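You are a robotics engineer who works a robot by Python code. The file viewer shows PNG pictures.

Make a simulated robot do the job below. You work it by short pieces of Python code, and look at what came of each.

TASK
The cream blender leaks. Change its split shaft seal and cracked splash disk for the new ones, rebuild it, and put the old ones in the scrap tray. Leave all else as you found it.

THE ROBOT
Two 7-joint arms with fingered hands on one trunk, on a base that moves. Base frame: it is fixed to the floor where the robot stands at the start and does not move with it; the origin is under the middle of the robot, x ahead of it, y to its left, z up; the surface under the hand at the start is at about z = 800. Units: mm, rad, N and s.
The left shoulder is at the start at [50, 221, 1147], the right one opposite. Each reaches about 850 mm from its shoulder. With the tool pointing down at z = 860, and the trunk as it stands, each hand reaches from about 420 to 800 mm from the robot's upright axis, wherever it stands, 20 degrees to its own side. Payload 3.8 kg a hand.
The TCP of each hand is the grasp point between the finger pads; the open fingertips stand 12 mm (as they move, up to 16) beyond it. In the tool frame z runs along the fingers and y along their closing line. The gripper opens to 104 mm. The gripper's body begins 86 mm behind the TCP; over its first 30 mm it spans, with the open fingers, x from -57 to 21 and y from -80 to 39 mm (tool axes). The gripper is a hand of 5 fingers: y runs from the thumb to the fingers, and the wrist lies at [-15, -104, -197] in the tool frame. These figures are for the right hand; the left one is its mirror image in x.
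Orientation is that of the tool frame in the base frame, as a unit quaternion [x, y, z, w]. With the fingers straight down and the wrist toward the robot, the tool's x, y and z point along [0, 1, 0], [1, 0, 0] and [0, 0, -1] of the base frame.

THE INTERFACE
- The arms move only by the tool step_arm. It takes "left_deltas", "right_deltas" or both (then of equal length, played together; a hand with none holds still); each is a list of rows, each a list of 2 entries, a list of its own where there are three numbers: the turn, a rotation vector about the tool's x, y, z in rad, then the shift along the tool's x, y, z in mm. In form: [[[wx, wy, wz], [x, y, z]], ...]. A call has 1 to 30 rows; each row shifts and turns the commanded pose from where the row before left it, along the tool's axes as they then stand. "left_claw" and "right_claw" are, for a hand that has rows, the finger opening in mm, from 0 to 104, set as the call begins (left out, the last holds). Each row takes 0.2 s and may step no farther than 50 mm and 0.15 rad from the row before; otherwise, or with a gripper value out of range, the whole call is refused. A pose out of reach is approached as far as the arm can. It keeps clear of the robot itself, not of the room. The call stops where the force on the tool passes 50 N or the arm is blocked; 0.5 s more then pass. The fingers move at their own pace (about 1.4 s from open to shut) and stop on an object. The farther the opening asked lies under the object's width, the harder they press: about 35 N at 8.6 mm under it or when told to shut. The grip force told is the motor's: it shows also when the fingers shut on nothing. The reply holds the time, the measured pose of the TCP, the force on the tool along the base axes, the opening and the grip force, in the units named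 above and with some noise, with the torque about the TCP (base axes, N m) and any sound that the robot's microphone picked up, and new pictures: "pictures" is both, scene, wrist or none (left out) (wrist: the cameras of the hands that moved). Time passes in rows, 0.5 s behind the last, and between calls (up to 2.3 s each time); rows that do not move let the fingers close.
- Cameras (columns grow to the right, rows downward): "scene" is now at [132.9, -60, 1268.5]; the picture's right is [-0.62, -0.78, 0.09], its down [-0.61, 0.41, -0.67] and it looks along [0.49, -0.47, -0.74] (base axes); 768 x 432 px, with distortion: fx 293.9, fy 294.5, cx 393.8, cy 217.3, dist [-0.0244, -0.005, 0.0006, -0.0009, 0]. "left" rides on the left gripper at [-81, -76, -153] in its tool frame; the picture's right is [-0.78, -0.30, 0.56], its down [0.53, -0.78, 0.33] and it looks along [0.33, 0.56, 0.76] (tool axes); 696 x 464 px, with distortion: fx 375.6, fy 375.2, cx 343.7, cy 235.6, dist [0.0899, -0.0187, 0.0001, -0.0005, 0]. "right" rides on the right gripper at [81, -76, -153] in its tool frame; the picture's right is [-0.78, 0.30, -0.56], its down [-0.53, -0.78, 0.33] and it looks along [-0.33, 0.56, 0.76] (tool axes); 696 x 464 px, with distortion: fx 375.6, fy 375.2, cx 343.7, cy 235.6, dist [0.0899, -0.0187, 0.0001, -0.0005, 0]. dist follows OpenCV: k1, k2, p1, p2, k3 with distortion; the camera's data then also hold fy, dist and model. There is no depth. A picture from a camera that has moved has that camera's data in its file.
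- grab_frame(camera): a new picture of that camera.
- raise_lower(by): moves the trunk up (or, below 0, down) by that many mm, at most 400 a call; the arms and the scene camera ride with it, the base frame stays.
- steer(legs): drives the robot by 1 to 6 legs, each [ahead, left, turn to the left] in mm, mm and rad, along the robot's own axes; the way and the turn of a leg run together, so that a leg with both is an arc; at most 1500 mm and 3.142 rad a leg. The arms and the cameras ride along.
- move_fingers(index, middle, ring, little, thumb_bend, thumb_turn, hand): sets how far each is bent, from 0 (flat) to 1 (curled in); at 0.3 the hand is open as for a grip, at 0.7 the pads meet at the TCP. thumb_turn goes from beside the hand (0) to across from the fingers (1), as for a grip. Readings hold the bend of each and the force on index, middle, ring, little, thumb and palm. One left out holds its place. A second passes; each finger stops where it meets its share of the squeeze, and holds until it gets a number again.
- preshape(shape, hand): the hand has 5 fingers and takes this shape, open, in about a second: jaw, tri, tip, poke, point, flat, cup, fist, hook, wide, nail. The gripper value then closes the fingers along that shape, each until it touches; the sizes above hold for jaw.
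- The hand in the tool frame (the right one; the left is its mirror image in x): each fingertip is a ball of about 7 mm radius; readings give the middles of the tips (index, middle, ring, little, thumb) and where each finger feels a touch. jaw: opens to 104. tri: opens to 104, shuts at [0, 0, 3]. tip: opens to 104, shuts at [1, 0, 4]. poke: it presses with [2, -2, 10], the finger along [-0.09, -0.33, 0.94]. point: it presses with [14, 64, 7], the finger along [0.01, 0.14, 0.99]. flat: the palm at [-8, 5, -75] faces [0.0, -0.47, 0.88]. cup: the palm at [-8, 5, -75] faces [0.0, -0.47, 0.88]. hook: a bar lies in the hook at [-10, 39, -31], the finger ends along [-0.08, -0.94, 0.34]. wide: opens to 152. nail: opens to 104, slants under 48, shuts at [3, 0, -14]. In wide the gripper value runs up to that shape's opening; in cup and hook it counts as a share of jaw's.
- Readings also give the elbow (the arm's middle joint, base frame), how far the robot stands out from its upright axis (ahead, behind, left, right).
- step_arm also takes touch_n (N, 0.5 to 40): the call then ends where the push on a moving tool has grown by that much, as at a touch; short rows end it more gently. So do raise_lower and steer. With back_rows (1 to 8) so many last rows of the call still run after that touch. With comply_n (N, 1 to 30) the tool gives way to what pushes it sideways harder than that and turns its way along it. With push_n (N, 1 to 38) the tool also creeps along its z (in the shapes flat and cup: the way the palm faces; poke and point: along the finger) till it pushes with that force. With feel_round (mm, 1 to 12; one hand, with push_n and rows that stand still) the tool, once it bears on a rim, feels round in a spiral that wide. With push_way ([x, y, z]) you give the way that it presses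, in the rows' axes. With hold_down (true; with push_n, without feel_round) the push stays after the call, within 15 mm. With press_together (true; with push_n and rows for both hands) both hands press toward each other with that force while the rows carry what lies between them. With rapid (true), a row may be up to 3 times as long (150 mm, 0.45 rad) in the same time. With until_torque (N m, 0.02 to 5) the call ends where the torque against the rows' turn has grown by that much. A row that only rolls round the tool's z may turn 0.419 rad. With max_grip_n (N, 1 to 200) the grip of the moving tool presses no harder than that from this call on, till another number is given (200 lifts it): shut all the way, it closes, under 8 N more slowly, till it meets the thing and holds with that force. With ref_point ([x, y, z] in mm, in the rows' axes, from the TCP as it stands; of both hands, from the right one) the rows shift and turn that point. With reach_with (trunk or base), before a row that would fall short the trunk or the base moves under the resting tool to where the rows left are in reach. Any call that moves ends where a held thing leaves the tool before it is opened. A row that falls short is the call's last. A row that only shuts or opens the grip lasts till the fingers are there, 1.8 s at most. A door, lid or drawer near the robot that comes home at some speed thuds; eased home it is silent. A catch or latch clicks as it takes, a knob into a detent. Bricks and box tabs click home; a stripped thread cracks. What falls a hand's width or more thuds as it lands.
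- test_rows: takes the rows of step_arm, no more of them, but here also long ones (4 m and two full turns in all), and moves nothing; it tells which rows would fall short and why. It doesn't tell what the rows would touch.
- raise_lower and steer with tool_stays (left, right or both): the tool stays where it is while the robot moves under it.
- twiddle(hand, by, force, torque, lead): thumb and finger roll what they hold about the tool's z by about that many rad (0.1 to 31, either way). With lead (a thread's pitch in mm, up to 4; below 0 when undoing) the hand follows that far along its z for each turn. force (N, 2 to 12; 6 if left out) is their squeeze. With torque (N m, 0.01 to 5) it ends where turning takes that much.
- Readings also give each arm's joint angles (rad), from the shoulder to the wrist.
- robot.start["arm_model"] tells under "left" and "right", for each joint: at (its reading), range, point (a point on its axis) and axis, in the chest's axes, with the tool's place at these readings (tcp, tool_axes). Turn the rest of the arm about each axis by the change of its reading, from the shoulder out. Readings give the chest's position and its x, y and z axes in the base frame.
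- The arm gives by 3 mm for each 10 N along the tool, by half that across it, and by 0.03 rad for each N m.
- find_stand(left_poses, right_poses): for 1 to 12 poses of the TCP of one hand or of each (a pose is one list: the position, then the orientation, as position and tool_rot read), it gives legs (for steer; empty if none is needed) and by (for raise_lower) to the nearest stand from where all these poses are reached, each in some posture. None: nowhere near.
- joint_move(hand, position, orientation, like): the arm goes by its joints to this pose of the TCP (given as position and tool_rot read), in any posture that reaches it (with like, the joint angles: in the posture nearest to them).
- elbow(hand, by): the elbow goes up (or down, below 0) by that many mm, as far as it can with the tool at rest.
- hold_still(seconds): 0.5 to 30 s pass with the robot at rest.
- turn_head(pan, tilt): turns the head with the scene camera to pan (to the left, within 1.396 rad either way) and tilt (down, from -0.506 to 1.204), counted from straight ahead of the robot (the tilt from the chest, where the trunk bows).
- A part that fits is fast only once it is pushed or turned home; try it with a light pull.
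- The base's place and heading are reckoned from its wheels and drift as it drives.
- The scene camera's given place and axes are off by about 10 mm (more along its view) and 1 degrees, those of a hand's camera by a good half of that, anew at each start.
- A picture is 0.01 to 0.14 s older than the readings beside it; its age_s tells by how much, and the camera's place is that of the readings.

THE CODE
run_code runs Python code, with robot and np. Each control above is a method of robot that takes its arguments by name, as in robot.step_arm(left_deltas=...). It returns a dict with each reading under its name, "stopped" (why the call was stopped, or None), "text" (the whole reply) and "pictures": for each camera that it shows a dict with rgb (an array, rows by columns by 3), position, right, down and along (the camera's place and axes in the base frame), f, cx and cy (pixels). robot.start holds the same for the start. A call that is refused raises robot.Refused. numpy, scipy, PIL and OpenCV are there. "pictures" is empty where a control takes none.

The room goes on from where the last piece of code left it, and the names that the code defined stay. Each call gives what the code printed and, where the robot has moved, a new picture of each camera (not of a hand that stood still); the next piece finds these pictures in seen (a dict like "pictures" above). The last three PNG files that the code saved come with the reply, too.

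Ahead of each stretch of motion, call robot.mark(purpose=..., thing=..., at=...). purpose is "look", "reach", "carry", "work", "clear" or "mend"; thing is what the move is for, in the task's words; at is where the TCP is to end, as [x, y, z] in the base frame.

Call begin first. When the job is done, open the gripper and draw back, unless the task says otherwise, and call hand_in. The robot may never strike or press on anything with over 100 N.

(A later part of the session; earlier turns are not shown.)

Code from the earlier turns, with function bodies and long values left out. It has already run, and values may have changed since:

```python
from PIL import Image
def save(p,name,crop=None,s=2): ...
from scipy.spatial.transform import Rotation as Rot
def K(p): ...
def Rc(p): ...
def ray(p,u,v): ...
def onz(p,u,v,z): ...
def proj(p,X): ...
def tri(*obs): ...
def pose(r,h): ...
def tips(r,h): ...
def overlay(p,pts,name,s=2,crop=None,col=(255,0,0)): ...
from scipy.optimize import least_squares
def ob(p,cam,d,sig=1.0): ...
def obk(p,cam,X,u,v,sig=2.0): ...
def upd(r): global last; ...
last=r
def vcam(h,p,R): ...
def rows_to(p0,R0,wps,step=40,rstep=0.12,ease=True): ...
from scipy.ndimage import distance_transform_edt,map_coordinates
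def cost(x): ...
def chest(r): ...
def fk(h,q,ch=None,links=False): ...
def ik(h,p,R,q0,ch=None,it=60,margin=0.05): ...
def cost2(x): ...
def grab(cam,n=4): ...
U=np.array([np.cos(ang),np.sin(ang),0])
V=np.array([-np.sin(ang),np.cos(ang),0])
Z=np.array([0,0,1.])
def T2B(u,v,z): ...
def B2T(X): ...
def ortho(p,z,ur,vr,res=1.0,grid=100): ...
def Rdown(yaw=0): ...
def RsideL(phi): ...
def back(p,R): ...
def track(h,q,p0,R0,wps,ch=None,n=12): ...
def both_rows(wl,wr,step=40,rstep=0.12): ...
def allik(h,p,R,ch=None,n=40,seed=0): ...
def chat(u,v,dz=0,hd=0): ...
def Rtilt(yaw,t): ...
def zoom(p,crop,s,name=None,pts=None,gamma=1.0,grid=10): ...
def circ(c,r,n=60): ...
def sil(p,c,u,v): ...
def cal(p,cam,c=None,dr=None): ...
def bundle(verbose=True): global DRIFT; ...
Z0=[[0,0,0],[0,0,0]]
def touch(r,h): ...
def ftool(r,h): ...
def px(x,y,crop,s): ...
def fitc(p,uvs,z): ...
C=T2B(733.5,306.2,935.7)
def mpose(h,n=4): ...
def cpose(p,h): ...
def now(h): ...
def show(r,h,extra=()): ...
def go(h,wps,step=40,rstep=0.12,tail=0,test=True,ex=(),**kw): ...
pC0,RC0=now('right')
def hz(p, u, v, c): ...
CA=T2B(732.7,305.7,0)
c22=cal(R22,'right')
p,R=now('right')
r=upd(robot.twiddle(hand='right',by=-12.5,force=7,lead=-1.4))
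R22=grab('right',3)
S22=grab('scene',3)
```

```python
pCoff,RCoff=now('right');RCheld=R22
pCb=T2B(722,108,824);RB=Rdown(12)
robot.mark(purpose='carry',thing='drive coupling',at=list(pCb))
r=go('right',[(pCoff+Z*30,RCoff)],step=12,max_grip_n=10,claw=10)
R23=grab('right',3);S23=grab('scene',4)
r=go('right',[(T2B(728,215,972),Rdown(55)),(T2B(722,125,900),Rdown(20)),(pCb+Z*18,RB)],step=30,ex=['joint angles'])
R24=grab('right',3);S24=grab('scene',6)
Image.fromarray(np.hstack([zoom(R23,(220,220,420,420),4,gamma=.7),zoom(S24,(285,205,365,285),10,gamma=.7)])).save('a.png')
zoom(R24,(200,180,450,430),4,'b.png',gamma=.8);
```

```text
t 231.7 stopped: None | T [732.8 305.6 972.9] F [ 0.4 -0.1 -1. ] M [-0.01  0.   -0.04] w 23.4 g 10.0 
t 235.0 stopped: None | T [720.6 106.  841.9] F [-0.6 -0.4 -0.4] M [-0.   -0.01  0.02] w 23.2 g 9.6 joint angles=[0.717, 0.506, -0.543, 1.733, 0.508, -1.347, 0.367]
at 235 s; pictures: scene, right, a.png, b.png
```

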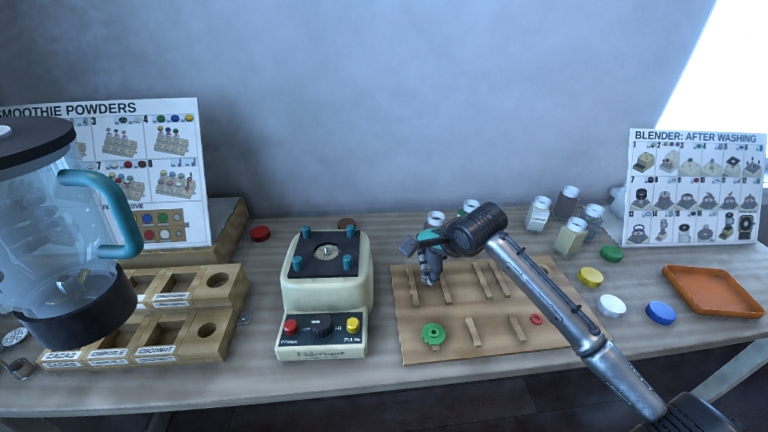

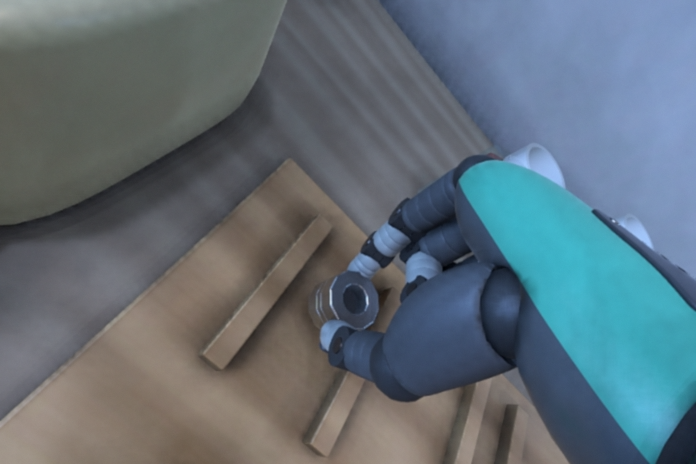

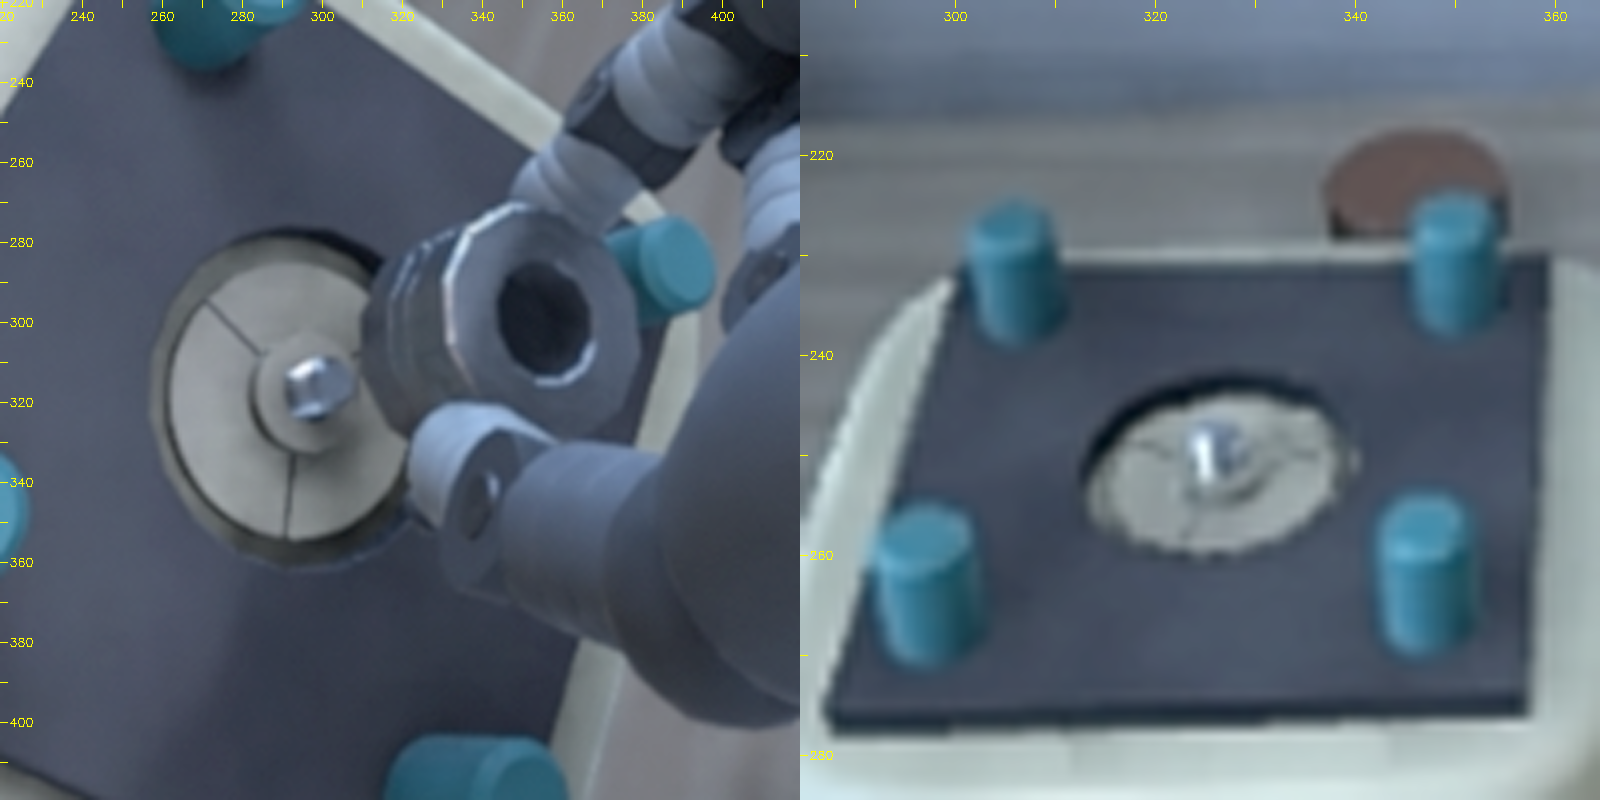

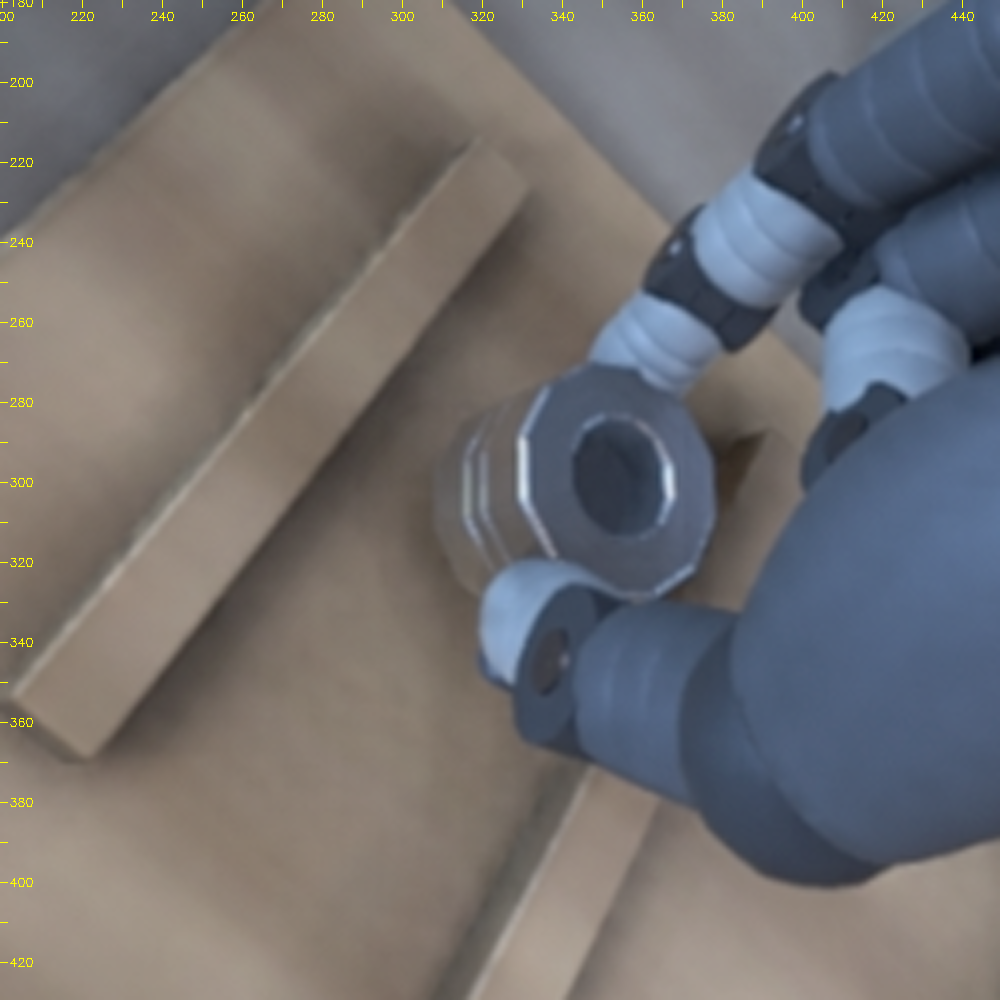

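```python
r=go('right',[(pCb+Z*6,RB),(pCb-Z*8,RB)],step=4,touch_n=2.0)
pCb1,RCb1=now('right');R25=grab('right',3)
```

```text
t 236.9 stopped: stopped in row 7 (right hand): the force on the tool changed by as much as was asked; the commanded pose now lies on the row's line, as far along as the tool got | T [723.7 110.7 827. ] F [ 0.1 -0.3  0.2] M [ 0.02 -0.01 -0.02] w 23.4 g 10.2
at 237 s; pictures: scene, right
```

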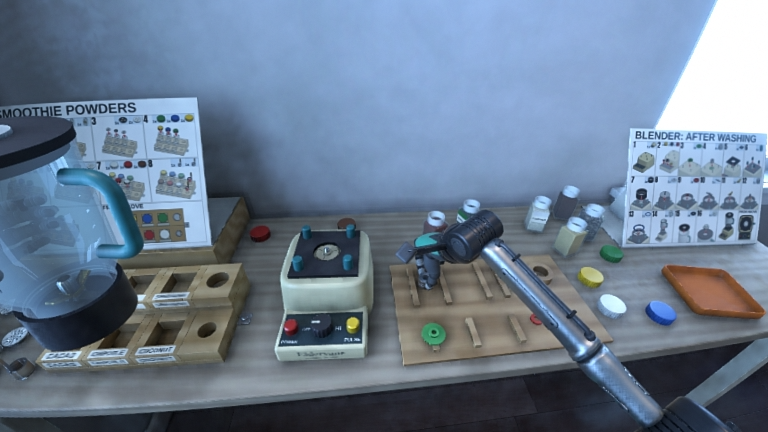

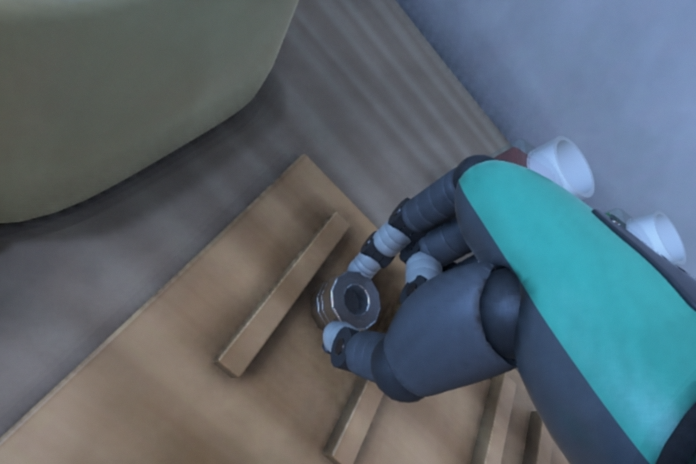

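```python
CMD={'left':None,'right':None}
def base(h): return CMD[h] if CMD[h] is not None else now(h)
def settle(h,tgt,r,k=0.35):
    p,R=now(h)
    if r['stopped'] or tgt is None or np.linalg.norm(p-tgt[0])>5: CMD[h]=None;return
    F=np.linalg.norm(r[h+'_wrist_force'])
    if F>3: k=0
    CMD[h]=(tgt[0]+k*(p-tgt[0]),tgt[1]*Rot.from_rotvec(k*(tgt[1].inv()*R).as_rotvec()))
def go(h,wps,step=40,rstep=0.12,tail=0,test=True,ex=(),**kw):
    p,R=base(h)
    rows=rows_to(p,R,wps,step,rstep)+[Z0]*tail
    assert len(rows)<=30,len(rows)
    if 'claw' in kw: kw[h+'_claw']=kw.pop('claw')
    if test:
        t=robot.test_rows(**{h+'_deltas':rows})
        if 'would fall short' in t['text']: print(t['text']); raise RuntimeError('short')
    r=upd(robot.step_arm(**{h+'_deltas':rows},**kw)); show(r,h,ex)
    settle(h,None if any(k in kw for k in ('push_n','comply_n','feel_round')) else (np.array(wps[-1][0],float),wps[-1][1]),r); return r
def act(h,rows,ex=(),**kw):
    if 'claw' in kw: kw[h+'_claw']=kw.pop('claw')
    r=upd(robot.step_arm(**{h+'_deltas':rows},**kw)); show(r,h,ex)
    if r['stopped'] or any(k in kw for k in ('push_n','comply_n','feel_round')) or np.abs(np.array(rows)).sum()>0: CMD[h]=None
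    return r
def shape(h,s):
    r=upd(robot.preshape(shape=s,hand=h));show(r,h,['fingertips']);return r
robot.mark(purpose='clear',thing='drive coupling',at=list(pCb1+Z*60))
r=act('right',[Z0]*2,claw=40)
R26=grab('right',3)
r=go('right',[(pCb1+Z*60,RCb1)],step=25)
robot.mark(purpose='reach',thing='old splash disk',at=list(CA+Z*900))
r=shape('right','nail')
RD=Rdown(-4)
r=go('right',[(T2B(728,150,965),Rdown(6)),(T2B(732,260,985),RD),(CA+Z*965,RD)],step=35,claw=29,tail=1,ex=['fingertips','joint angles'])
R27=grab('right',4);S27=grab('scene',3);st27=last
zoom(cal(R27,'right'),(220,220,420,420),5,'a.png',gamma=.7,pts=np.vstack([tips(last,'right'),circ(CA+Z*911,21,24),[CA+Z*921]]));
```

```text
t 238.6 stopped: None | T [723.7 110.6 826.7] F [0.2 0.4 0.6] M [0.   0.01 0.  ] w 40.4 g 0.0 
t 239.7 stopped: None | T [724.5 110.  887.3] F [ 0.3 -1.  -1.1] M [-0.01 -0.02  0.03] w 40.7 g 0.1 
t 240.6 stopped: None | T [725.6 109.5 887.7] F [-1.3 -0.8  1.5] M [-0.01 -0.03 -0.01] w 103.1 g 0.1 fingertips=[[0.4, 57.4, 2.4], [-8.1, -4.3, -47.8], [-24.0, -7.2, -55.1], [-35.7, -7.7, -61.8], [-0.5, -58.9, 2.6]]
t 243.1 stopped: None | T [735.6 306.6 962.1] F [ 0.9 -0.6 -0.2] M [ 0.03  0.   -0.01] w 29.9 g 0.0 fingertips=[[2.2, 21.7, -14.7], [-7.8, -4.3, -47.3], [-24.0, -7.2, -55.1], [-36.5, -7.6, -61.0], [2.1, -23.0, -14.9]] joint angles=[1.293, 0.075, -0.984, 1.408, 0.426, -1.676, 1.002]
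at 243 s; pictures: scene, right, a.png
```

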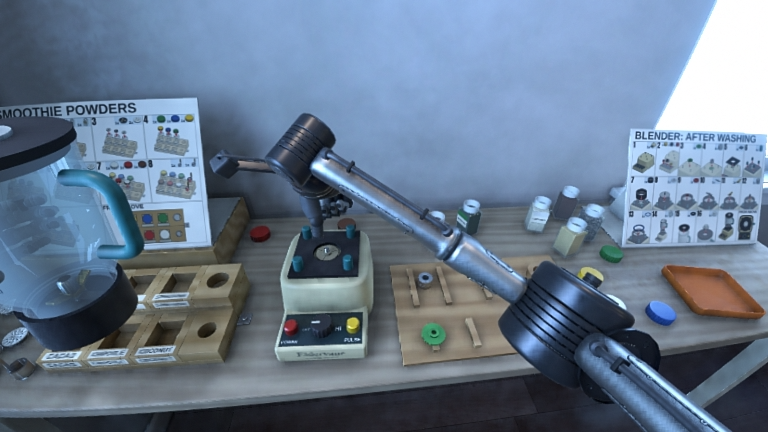

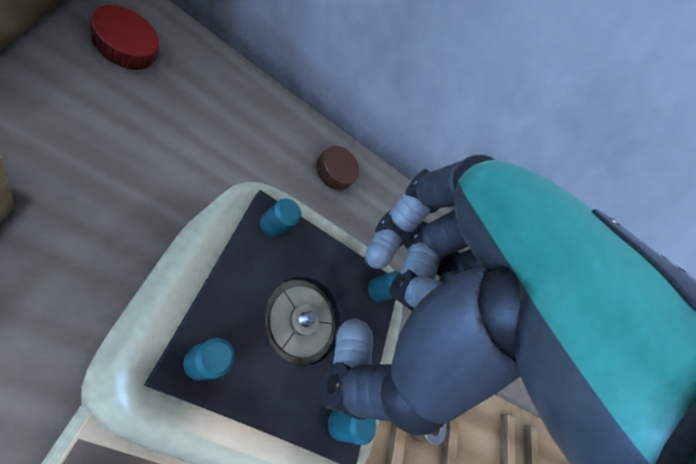

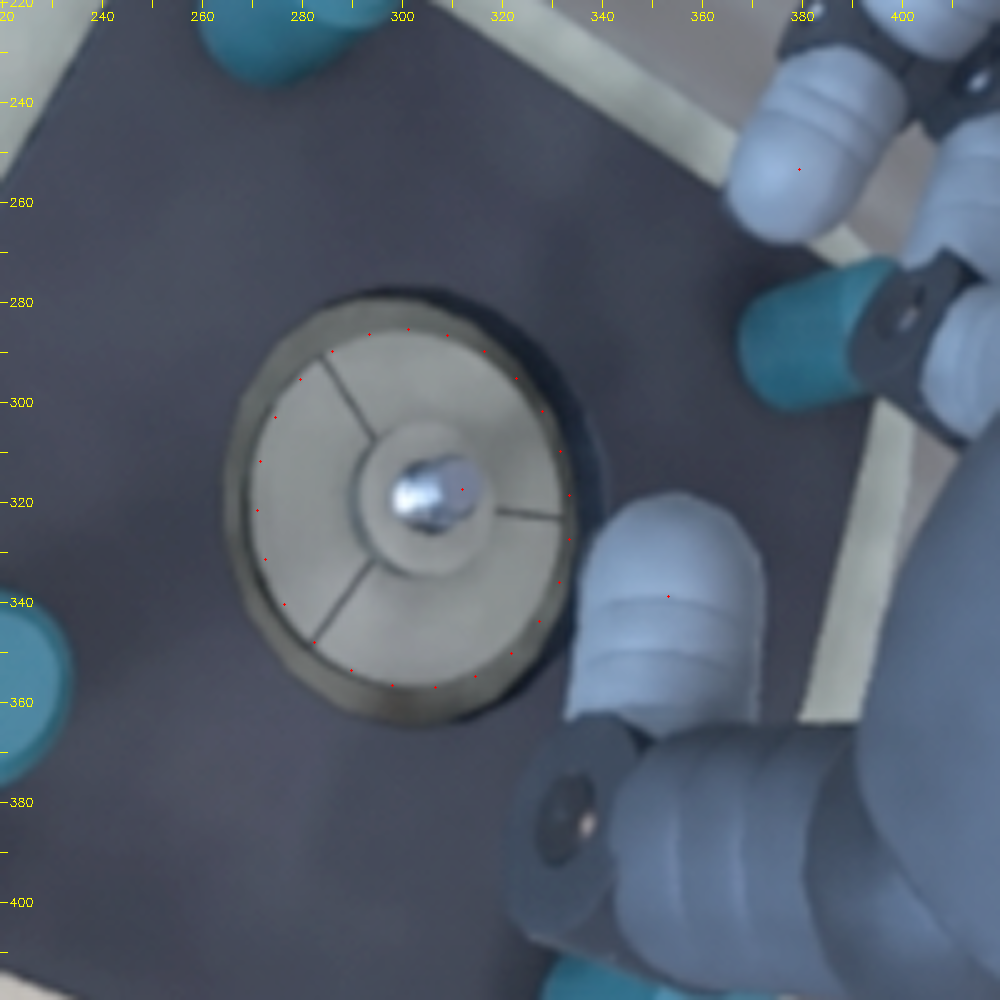

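```python
NM=np.array([2.2,-0.6,0])
pD=CA-RD.apply(NM)
r=go('right',[(pD+Z*925,RD),(pD+Z*910,RD)],step=14,claw=26,tail=1,ex=['fingertips'])
R28=grab('right',3)
zoom(cal(R28,'right'),(280,220,440,380),6,'a.png',gamma=.7,pts=np.vstack([tips(last,'right'),circ(CA+Z*910,21,24),[CA+Z*920]]));
```

```text
t 244.4 stopped: None | T [733.8 302.8 912. ] F [-0.7 -0.2 -0.5] M [-0.04  0.   -0.02] w 25.9 g 0.0 fingertips=[[1.4, 20.3, -14.0], [-8.5, -4.7, -47.5], [-24.0, -7.2, -55.1], [-36.8, -8.0, -62.1], [2.6, -21.0, -15.7]]
at 244 s; pictures: scene, right, a.png
```

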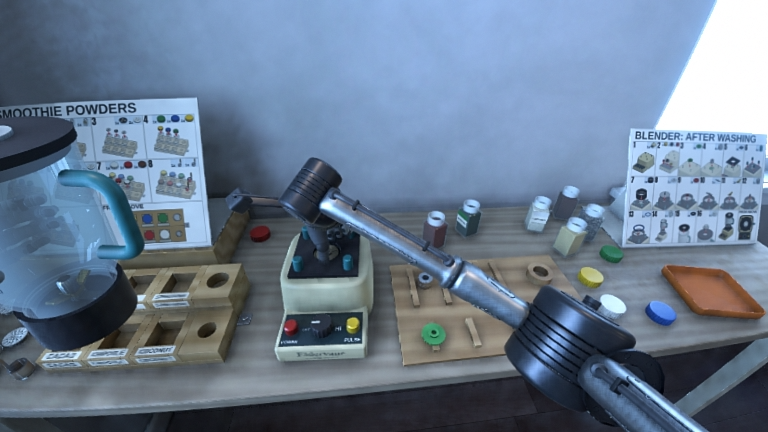

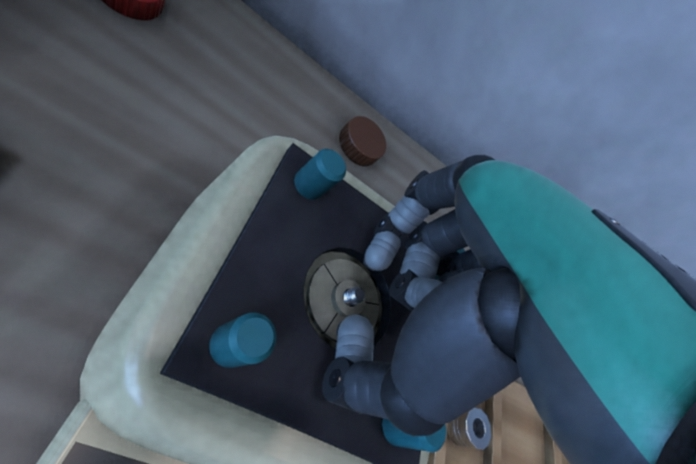

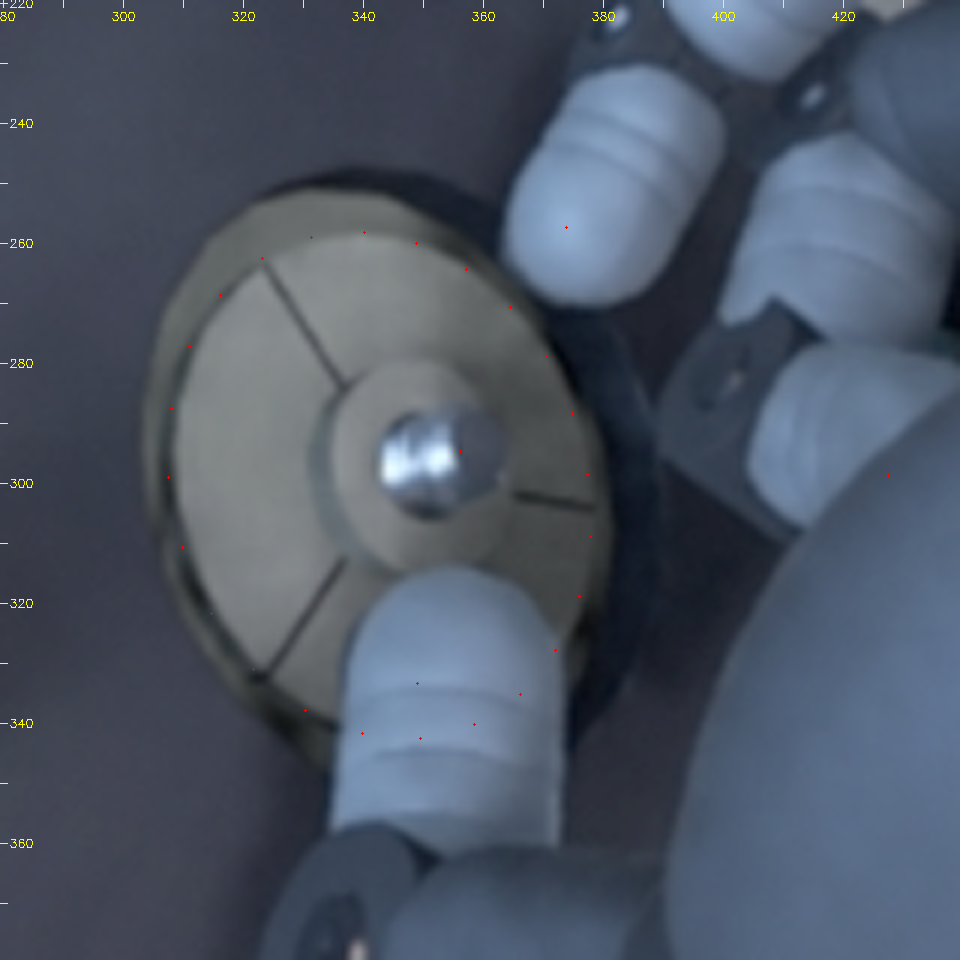

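```python
p,R=base('right')
r=go('right',[(np.r_[p[:2],896],R)],step=2.5,touch_n=2.0,ex=['finger forces']);print(touch(r,'right'))
pDt,RDt=now('right');R29=grab('right',3)
r=act('right',[Z0]*5,claw=0,max_grip_n=7,push_n=3,ex=['finger forces','fingertips']);print(touch(r,'right'))
pD0,RD0=now('right');R30=grab('right',3)
Image.fromarray(np.hstack([zoom(R29,(300,220,440,370),5,gamma=.7),zoom(R30,(300,220,440,370),5,gamma=.7)])).save('a.png')
```

```text
t 245.8 stopped: stopped in row 5 (right hand): the force on the tool changed by as much as was asked; the commanded pose now lies on the row's line, as far along as the tool got | T [734.2 303.8 903.9] F [ 0.2 -0.6 -0.1] M [-0.    0.01  0.01] w 26.9 g 0.1 finger forces=[0.0, 0.0, 0.0, 0.1, 0.1, 0.0]
[]
t 248.4 stopped: None | T [733.4 303.  903.7] F [ 0.1 -0.2  3.5] M [ 0.    0.   -0.01] w 12.0 g 6.7 finger forces=[7.1, 0.0, 0.1, 0.1, 6.3, 0.1] fingertips=[[3.3, 12.8, -14.6], [-8.0, -3.0, -58.1], [-24.9, -5.1, -65.6], [-36.7, -5.6, -69.8], [3.1, -15.3, -15.3]]
['right_touch: [[4.5, 7.9, -6.9], -, -, -, [3.3, -10.0, -7.8]]']
at 248 s; pictures: scene, right, a.png
```

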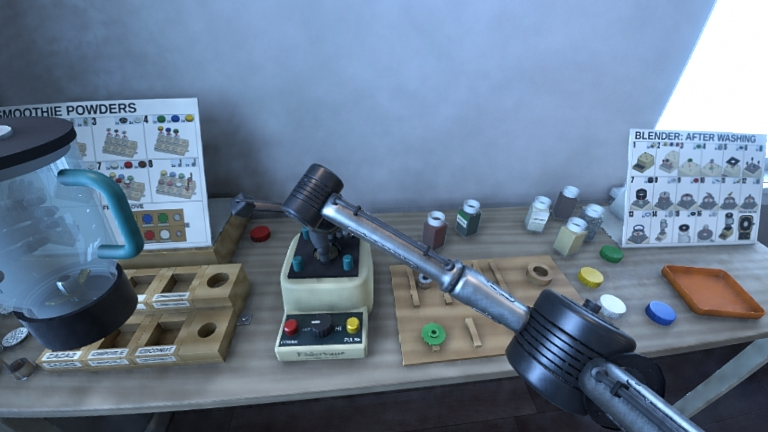

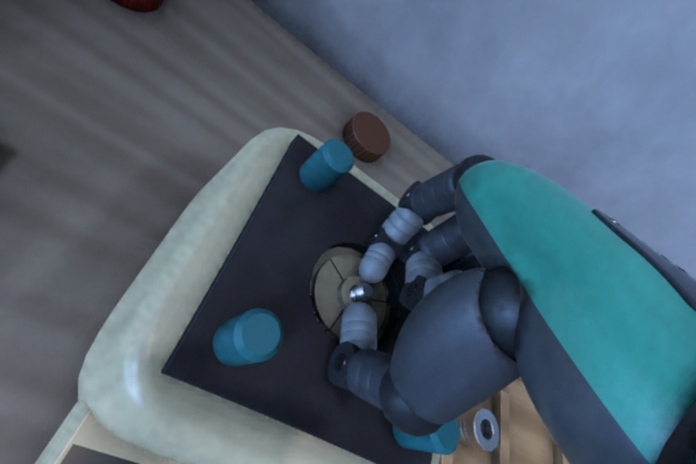

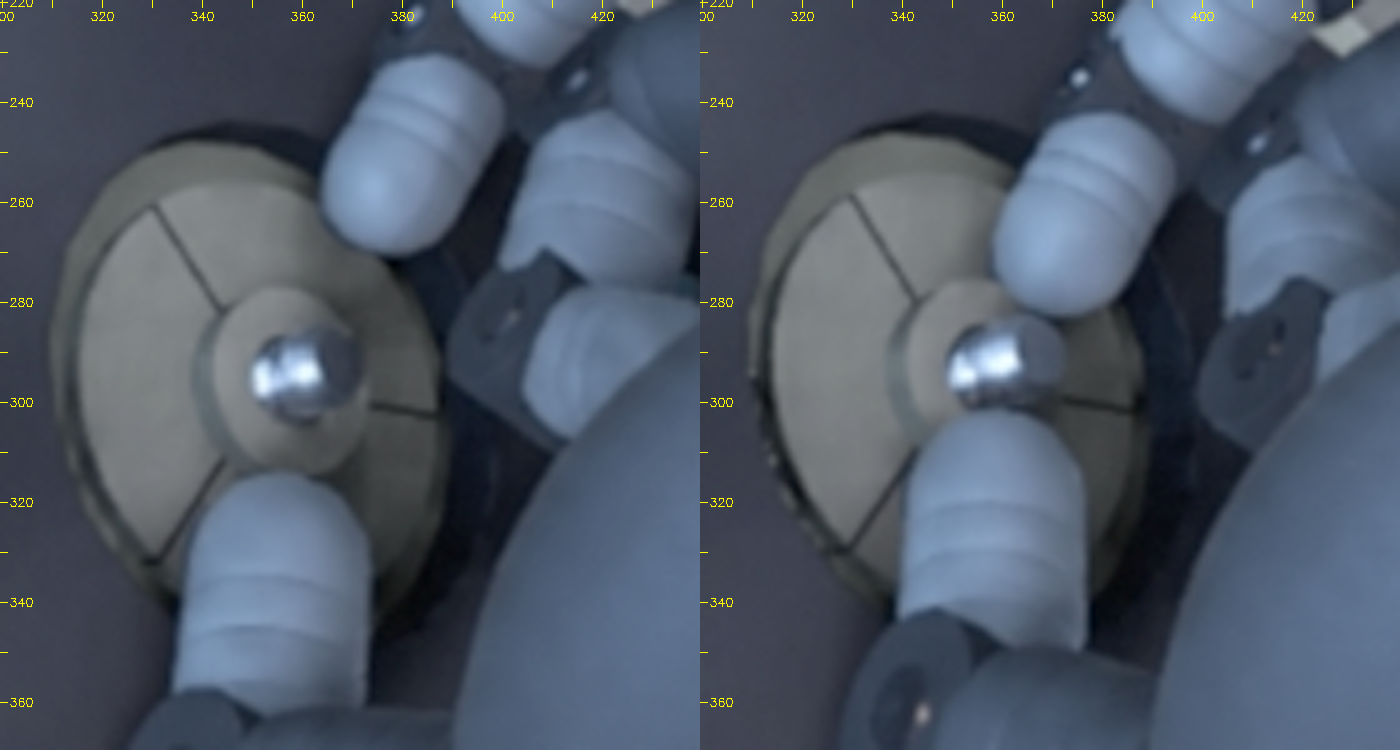

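```python
robot.mark(purpose='carry',thing='old splash disk',at=list(T2B(607,45,812)))
r=go('right',[(pD0+Z*24,RD0)],step=6,touch_n=9,ex=['finger forces']);print(touch(r,'right'))
R31=grab('right',4);S31=grab('scene',3)
Image.fromarray(np.hstack([zoom(R31,(270,220,440,380),5,gamma=.7),zoom(S31,(285,205,365,285),10,gamma=.7)])).save('a.png')
```

```text
t 249.8 stopped: None | T [734.  304.3 925.5] F [-0.6  0.6  0.6] M [-0.01  0.02  0.03] w 11.6 g 6.9 finger forces=[6.0, 0.0, 0.1, 0.0, 5.9, 0.1]
['right_touch: [[4.2, 8.1, -7.8], -, -, -, [4.0, -10.4, -8.4]]']
at 250 s; pictures: scene, right, a.png
```

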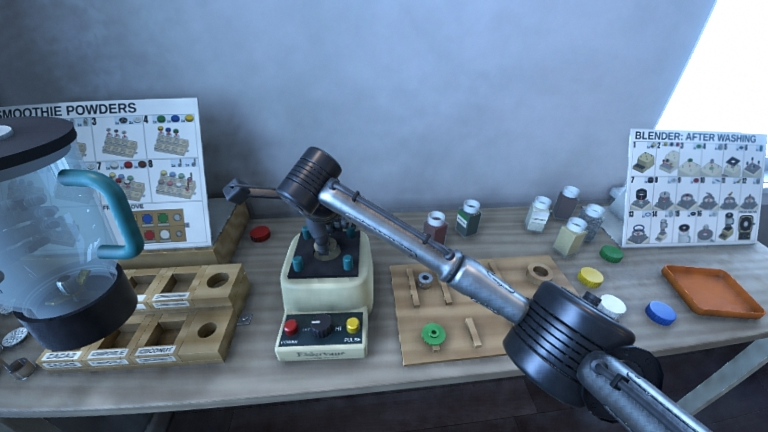

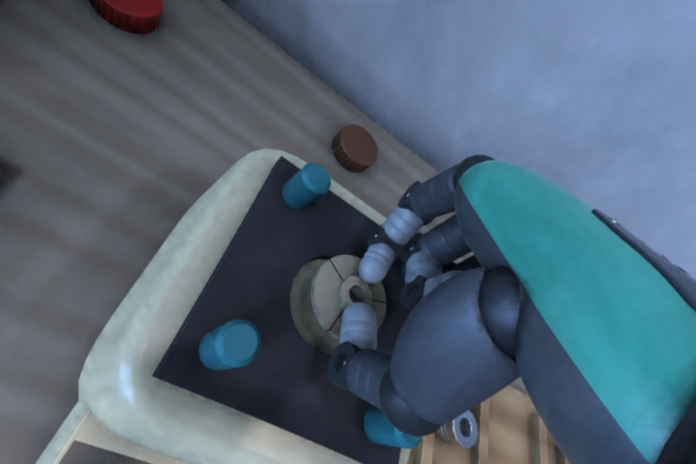

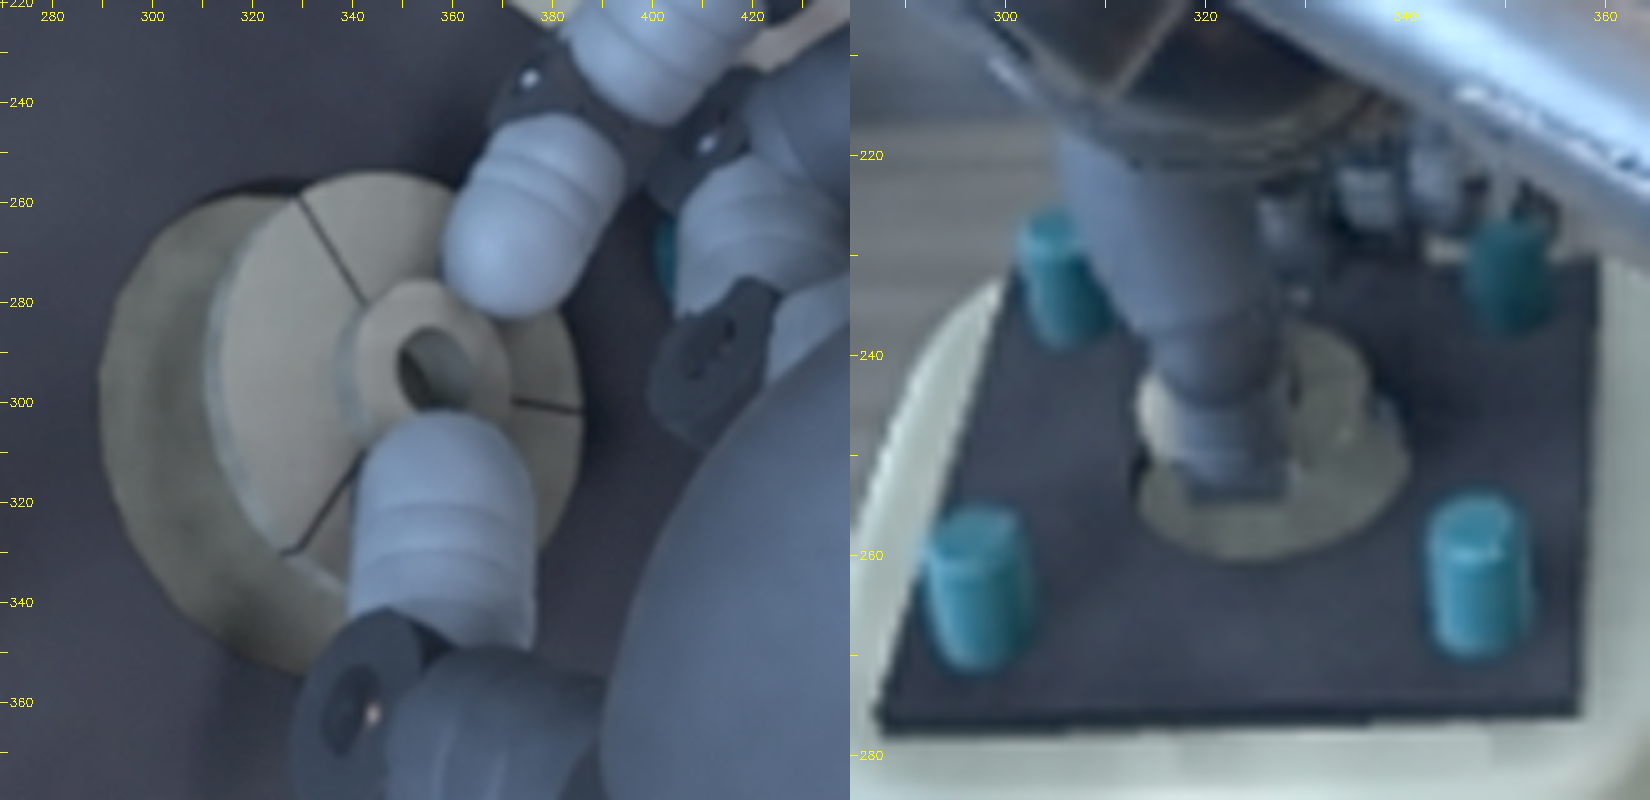

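```python
pOD=T2B(728,28,802)
robot.mark(purpose='carry',thing='old splash disk',at=list(pOD))
r=go('right',[(pD0+Z*48,RD0)],step=24)
R32=grab('right',4);st32=last
r=go('right',[(T2B(730,200,952),RD),(T2B(728,90,890),RD),(pOD+Z*35,RD),(pOD+Z*12,RD)],step=35)
R33=grab('right',2)
r=go('right',[(pOD-Z*6,RD)],step=3,touch_n=1.8)
pOD1,ROD1=now('right');R34=grab('right',3)
Image.fromarray(np.hstack([zoom(R32,(240,220,440,400),4,gamma=.7),zoom(R34,(240,220,440,400),4,gamma=.7)])).save('a.png')
```

```text
t 250.7 stopped: None | T [733.6 301.  949.7] F [ 0.2 -0.6 -0.5] M [ 0.    0.01 -0.02] w 11.6 g 6.8 
t 253.3 stopped: None | T [728.3  26.3 812.5] F [ 0.1 -0.  -0.8] M [0.01 0.04 0.  ] w 11.5 g 6.9 
t 254.6 stopped: stopped in row 4 (right hand): the force on the tool changed by as much as was asked; the commanded pose now lies on the row's line, as far along as the tool got | T [728.7  27.5 806.4] F [-0.8 -0.2  0.3] M [-0.   -0.04  0.  ] w 11.5 g 6.5
at 255 s; pictures: scene, right, a.png
```

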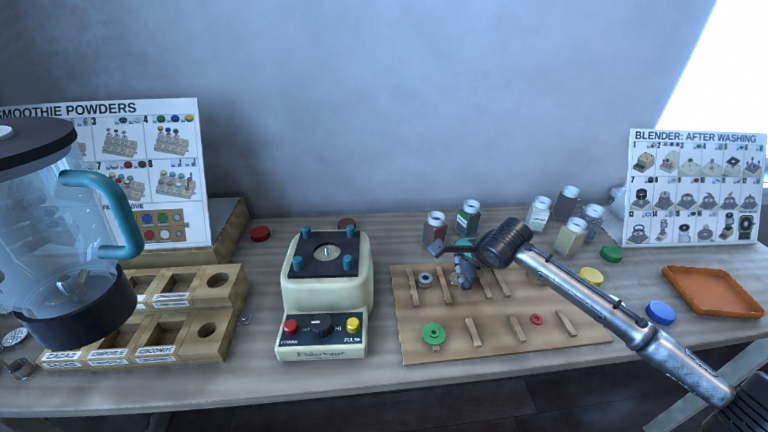

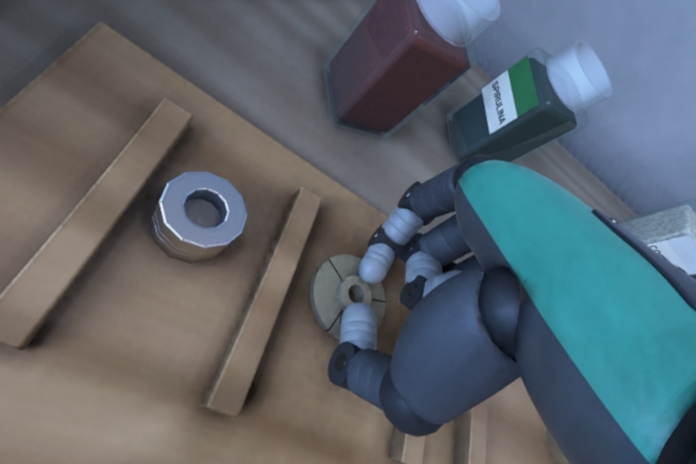

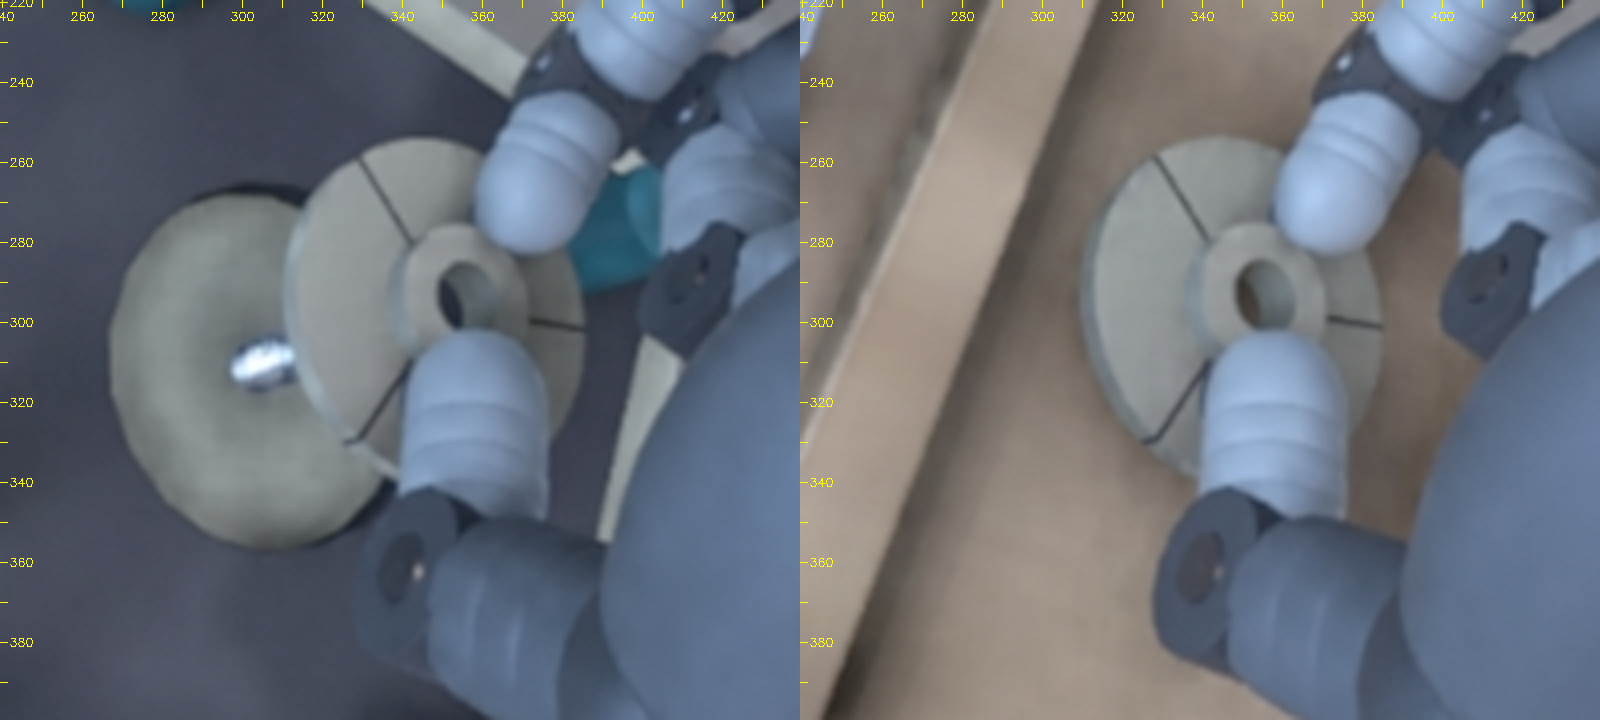

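```python
r=act('right',[Z0]*4,push_n=2.0)
print(r.get('right_mean force'))
pOD1,ROD1=now('right')
robot.mark(purpose='clear',thing='old splash disk',at=list(pOD1+Z*30))
r=act('right',[[[0,0,0],[0,0,-0.7]],Z0],claw=27)
R35=grab('right',3)
ND=T2B(598,120.5,0)
robot.mark(purpose='reach',thing='new splash disk',at=list(ND+Z*815))
r=go('right',[(pOD1+Z*35,RD),(ND-RD.apply(NM)+Z*850,RD),(ND-RD.apply(NM)+Z*832,RD)],step=30,tail=1,ex=['joint angles'])
R36=grab('right',4);st36=last
Image.fromarray(np.hstack([zoom(R35,(280,220,440,380),4,gamma=.7),zoom(cal(R36,'right'),(270,230,400,360),640/130,gamma=.7,pts=np.vstack([circ(ND+Z*822,21,24),[ND+Z*826]]))])).save('a.png')
```

```text
t 255.7 stopped: None | T [729.3  27.5 807.2] F [-0.6 -0.4  2.4] M [ 0.02 -0.02  0.02] w 11.6 g 6.7 
[-0.33, -0.1, 1.53]
t 257.1 stopped: None | T [728.6  27.6 807.4] F [-0.2  1.1  0.2] M [-0.    0.01  0.02] w 27.0 g 0.0 
t 259.7 stopped: None | T [598.1 118.8 830.5] F [ 0.  -0.1 -0.3] M [-0.03 -0.   -0.03] w 27.1 g 0.0 joint angles=[0.653, 0.81, -0.843, 2.21, 0.363, -1.51, 1.068]
at 260 s; pictures: scene, right, a.png
```

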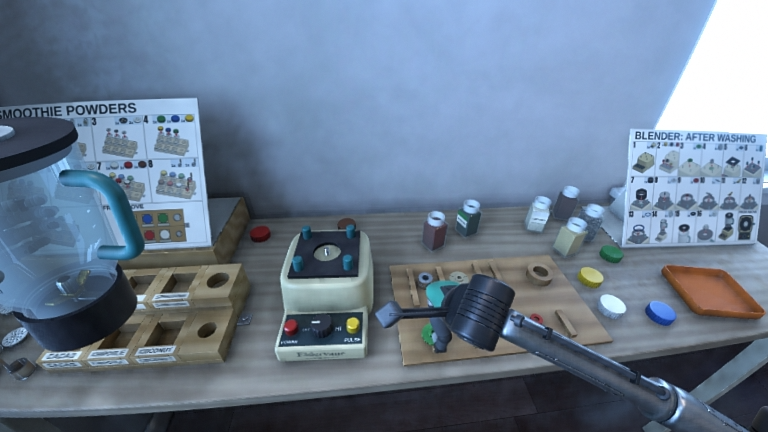

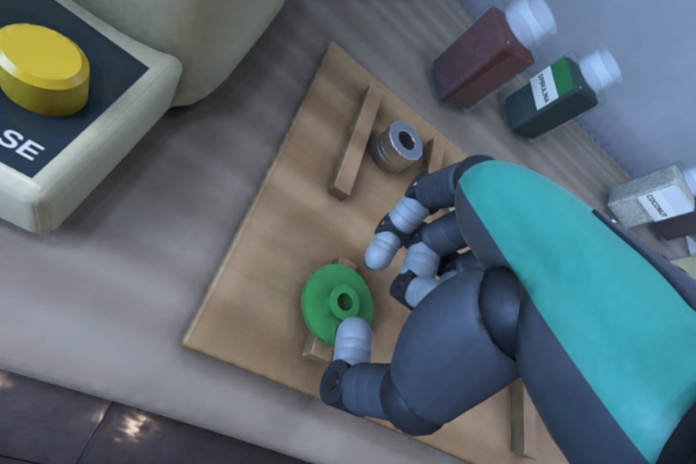

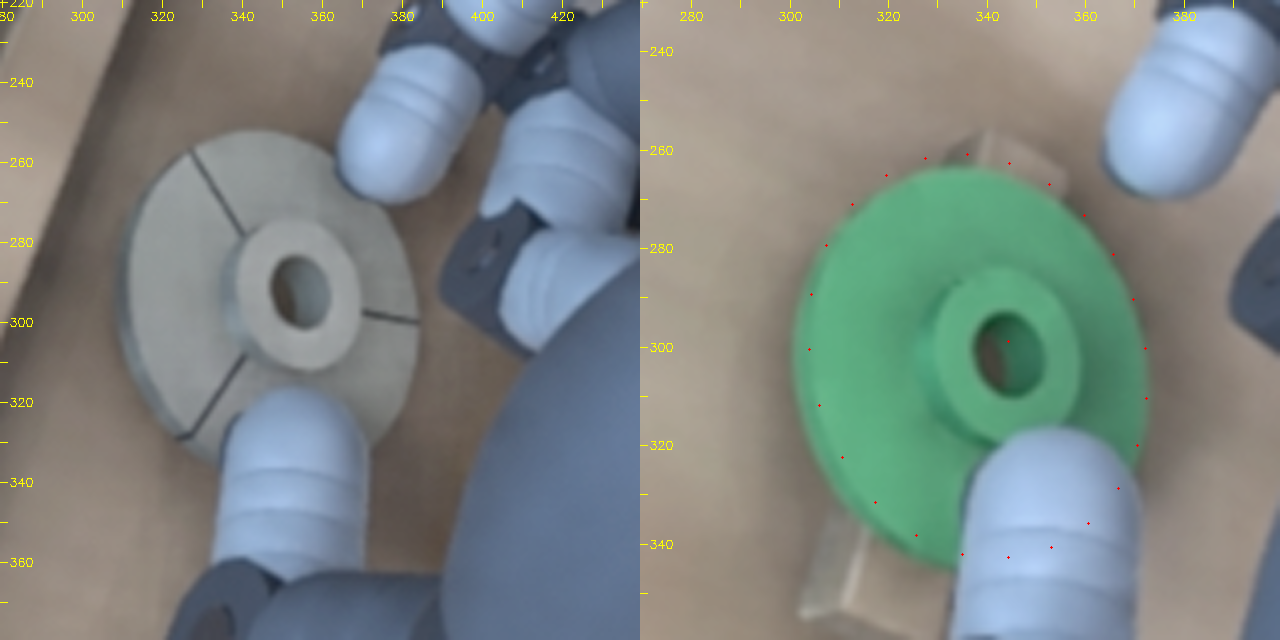

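```python
from scipy.ndimage import gaussian_filter
def edgefit(p,c0,r,free='xyz',search=4,n=72,mask=None,iters=3,normal=None,dbg=None,sig=0.8,keep=None):
    im=gaussian_filter(p['rgb'].astype(float),(sig,sig,0));c=np.array(c0,float);r=float(r)
    a=np.linspace(0,2*np.pi,n,endpoint=False)
    e1,e2=(U,V) if normal is None else (lambda x:(x,np.cross(normal,x)))((U-normal*(U@normal))/np.linalg.norm(U-normal*(U@normal)))
    D=np.cos(a)[:,None]*e1+np.sin(a)[:,None]*e2
    if keep is not None: D=D[[keep(np.degrees(t)) for t in a]]
    for it in range(iters):
        uv=proj(p,c+r*D);tg=proj(p,c+r*D+0.3*np.cross(np.cross(e1,e2),D))-uv;nr=np.c_[tg[:,1],-tg[:,0]];nr/=np.linalg.norm(nr,axis=1)[:,None]
        s=np.arange(-search,search+.01,.1)*(1 if it==0 else .6)
        P_=uv[:,None]+s[None,:,None]*nr[:,None]
        def smp(Q): return np.stack([map_coordinates(im[...,k],[Q[...,1],Q[...,0]],order=1,mode='nearest') for k in range(3)],-1)
        g=np.linalg.norm(smp(P_+.6*nr[:,None])-smp(P_-.6*nr[:,None]),axis=2)
        j=g.argmax(1);E=P_[np.arange(len(j)),j];ok=(g.max(1)>2.0)&(j>0)&(j<len(s)-1)
        if mask is not None: ok&=np.array([not mask(*e) for e in E])
        def un(x):
            cc=c.copy();rr=r
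            for k,ch_ in enumerate(free):
                if ch_=='r': rr=r+x[k]
                else: cc['xyz'.index(ch_)]+=x[k]
            return cc,rr
        def f(x):
            cc,rr=un(x);return ((proj(p,cc+rr*D[ok])-E[ok])*nr[ok]).sum(1)
        sol=least_squares(f,np.zeros(len(free)),loss='cauchy',f_scale=.3);c,r=un(sol.x)
    if dbg is not None: dbg.append((E[ok],c,r))
    return c,r,float(np.median(np.abs(sol.fun))),int((np.abs(sol.fun)<.5).sum())
def tool(X,p,h='right'):
    t,R=cpose(p,h);return R.inv().apply(np.array(X)-t)
def fromtool(x,p,h='right'):
    t,R=cpose(p,h);return t+R.apply(x)
for nm,pp,c0 in (('R27',R27,CA+Z*910.5),('R28',R28,CA+Z*910.5),('R29',R29,CA+Z*910.5),('R30',R30,CA+Z*910.5),('R35',R35,fromtool([3,0,-7],R35)),('R36',R36,ND+Z*822)):
    c_=cal(pp,'right')
    o=edgefit(c_,c0,21,'xyz',search=3);o2=edgefit(c_,o[0]+Z*4,4.3,'xyr',search=3,n=36);o3=edgefit(c_,o[0]+Z*4,9,'xyr',search=2.5,n=48)
    print(nm,'rim',B2T(o[0]),o[2:],'tool',tool(o[0],pp),'| hole',B2T(o2[0]),round(o2[1],2),o2[3],'| hub',B2T(o3[0]),round(o3[1],2),o3[3])
```

```text
R27 rim [733.81 304.69 906.51] (0.1311647925640973, 72) tool [-2.09 -1.86 55.59] | hole [734.11 304.49 910.51] 4.85 19 | hub [733.65 304.78 910.51] 8.9 42
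R28 rim [733.06 304.7  909.53] (0.17800459784389944, 52) tool [ 1.8  -0.87  2.5 ] | hole [732.18 304.97 913.53] 3.7 22 | hub [732.99 304.93 913.53] 8.87 38
R29 rim [732.95 305.77 908.19] (0.23603971647036123, 47) tool [ 1.9  -1.35 -4.29] | hole [732.47 306.15 912.19] 3.87 19 | hub [732.92 305.75 912.19] 8.99 38
R30 rim [729.04 309.   915.73] (0.5685488333247497, 23) tool [  5.65  -4.74 -12.02] | hole [729.03 308.41 919.73] 3.3 12 | hub [728.55 309.86 919.73] 9.03 21
R35 rim [730.09  29.88 809.1 ] (0.20278094393906299, 20) tool [ 2.42  1.34 -1.7 ] | hole [729.29  30.18 813.1 ] 4.57 36 | hub [729.17  30.22 813.1 ] 9.15 47
R36 rim [595.28 121.39 824.16] (0.2237243144327819, 39) tool [ 2.37 -3.    6.34] | hole [595.75 121.15 828.16] 4.34 36 | hub [595.65 121.26 828.16] 8.83 37
at 260 s; pictures: none, as the robot has not moved
```

```python
p,R=now('right');tg=p+R.apply([0,-2.0,0]);CMD['right']=None
r=go('right',[(np.r_[tg[:2],824],RD),(np.r_[tg[:2],811],RD)],step=3,touch_n=2.0)
R37=grab('right',3)
r=act('right',[Z0]*5,claw=0,max_grip_n=7,push_n=3,ex=['finger forces','fingertips']);print(touch(r,'right'))
pN0,RN0=now('right')
robot.mark(purpose='carry',thing='new splash disk',at=list(pD0))
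r=go('right',[(pN0+Z*24,RN0)],step=8,ex=['finger forces']);print(touch(r,'right'))
R38=grab('right',4)
Image.fromarray(np.hstack([zoom(R37,(300,230,420,360),5,gamma=.7),zoom(R38,(300,230,420,360),5,gamma=.7),zoom(R31,(300,230,420,360),5,gamma=.7)])).save('a.png')
```

```text
t 261.9 stopped: stopped in row 8 (right hand): the force on the tool changed by as much as was asked; the commanded pose now lies on the row's line, as far along as the tool got | T [596.  118.4 815.3] F [-1.1 -1.5  0.7] M [ 0.    0.01 -0.02] w 26.8 g 0.0 
t 264.6 stopped: None | T [597.2 118.8 814.3] F [0.3 0.8 1.1] M [ 0.04 -0.01 -0.02] w 13.3 g 5.1 finger forces=[4.9, 0.0, 0.0, 0.0, 5.8, 0.1] fingertips=[[3.7, 13.3, -14.1], [-7.5, -3.5, -54.2], [-25.4, -6.1, -62.3], [-36.0, -7.3, -67.1], [2.6, -14.6, -15.1]]
['right_touch: [[3.4, 7.8, -10.3], -, -, -, [1.9, -9.7, -9.9]]']
t 265.7 stopped: None | T [596.9 119.2 838.3] F [-0.3  0.6 -1.3] M [-0.03 -0.    0.01] w 10.4 g 6.6 finger forces=[6.0, 0.0, 0.0, 0.0, 5.9, 0.0]
['right_touch: [[1.3, 7.0, -7.1], -, -, -, [2.8, -9.7, -8.2]]']
at 266 s; pictures: scene, right, a.png
```

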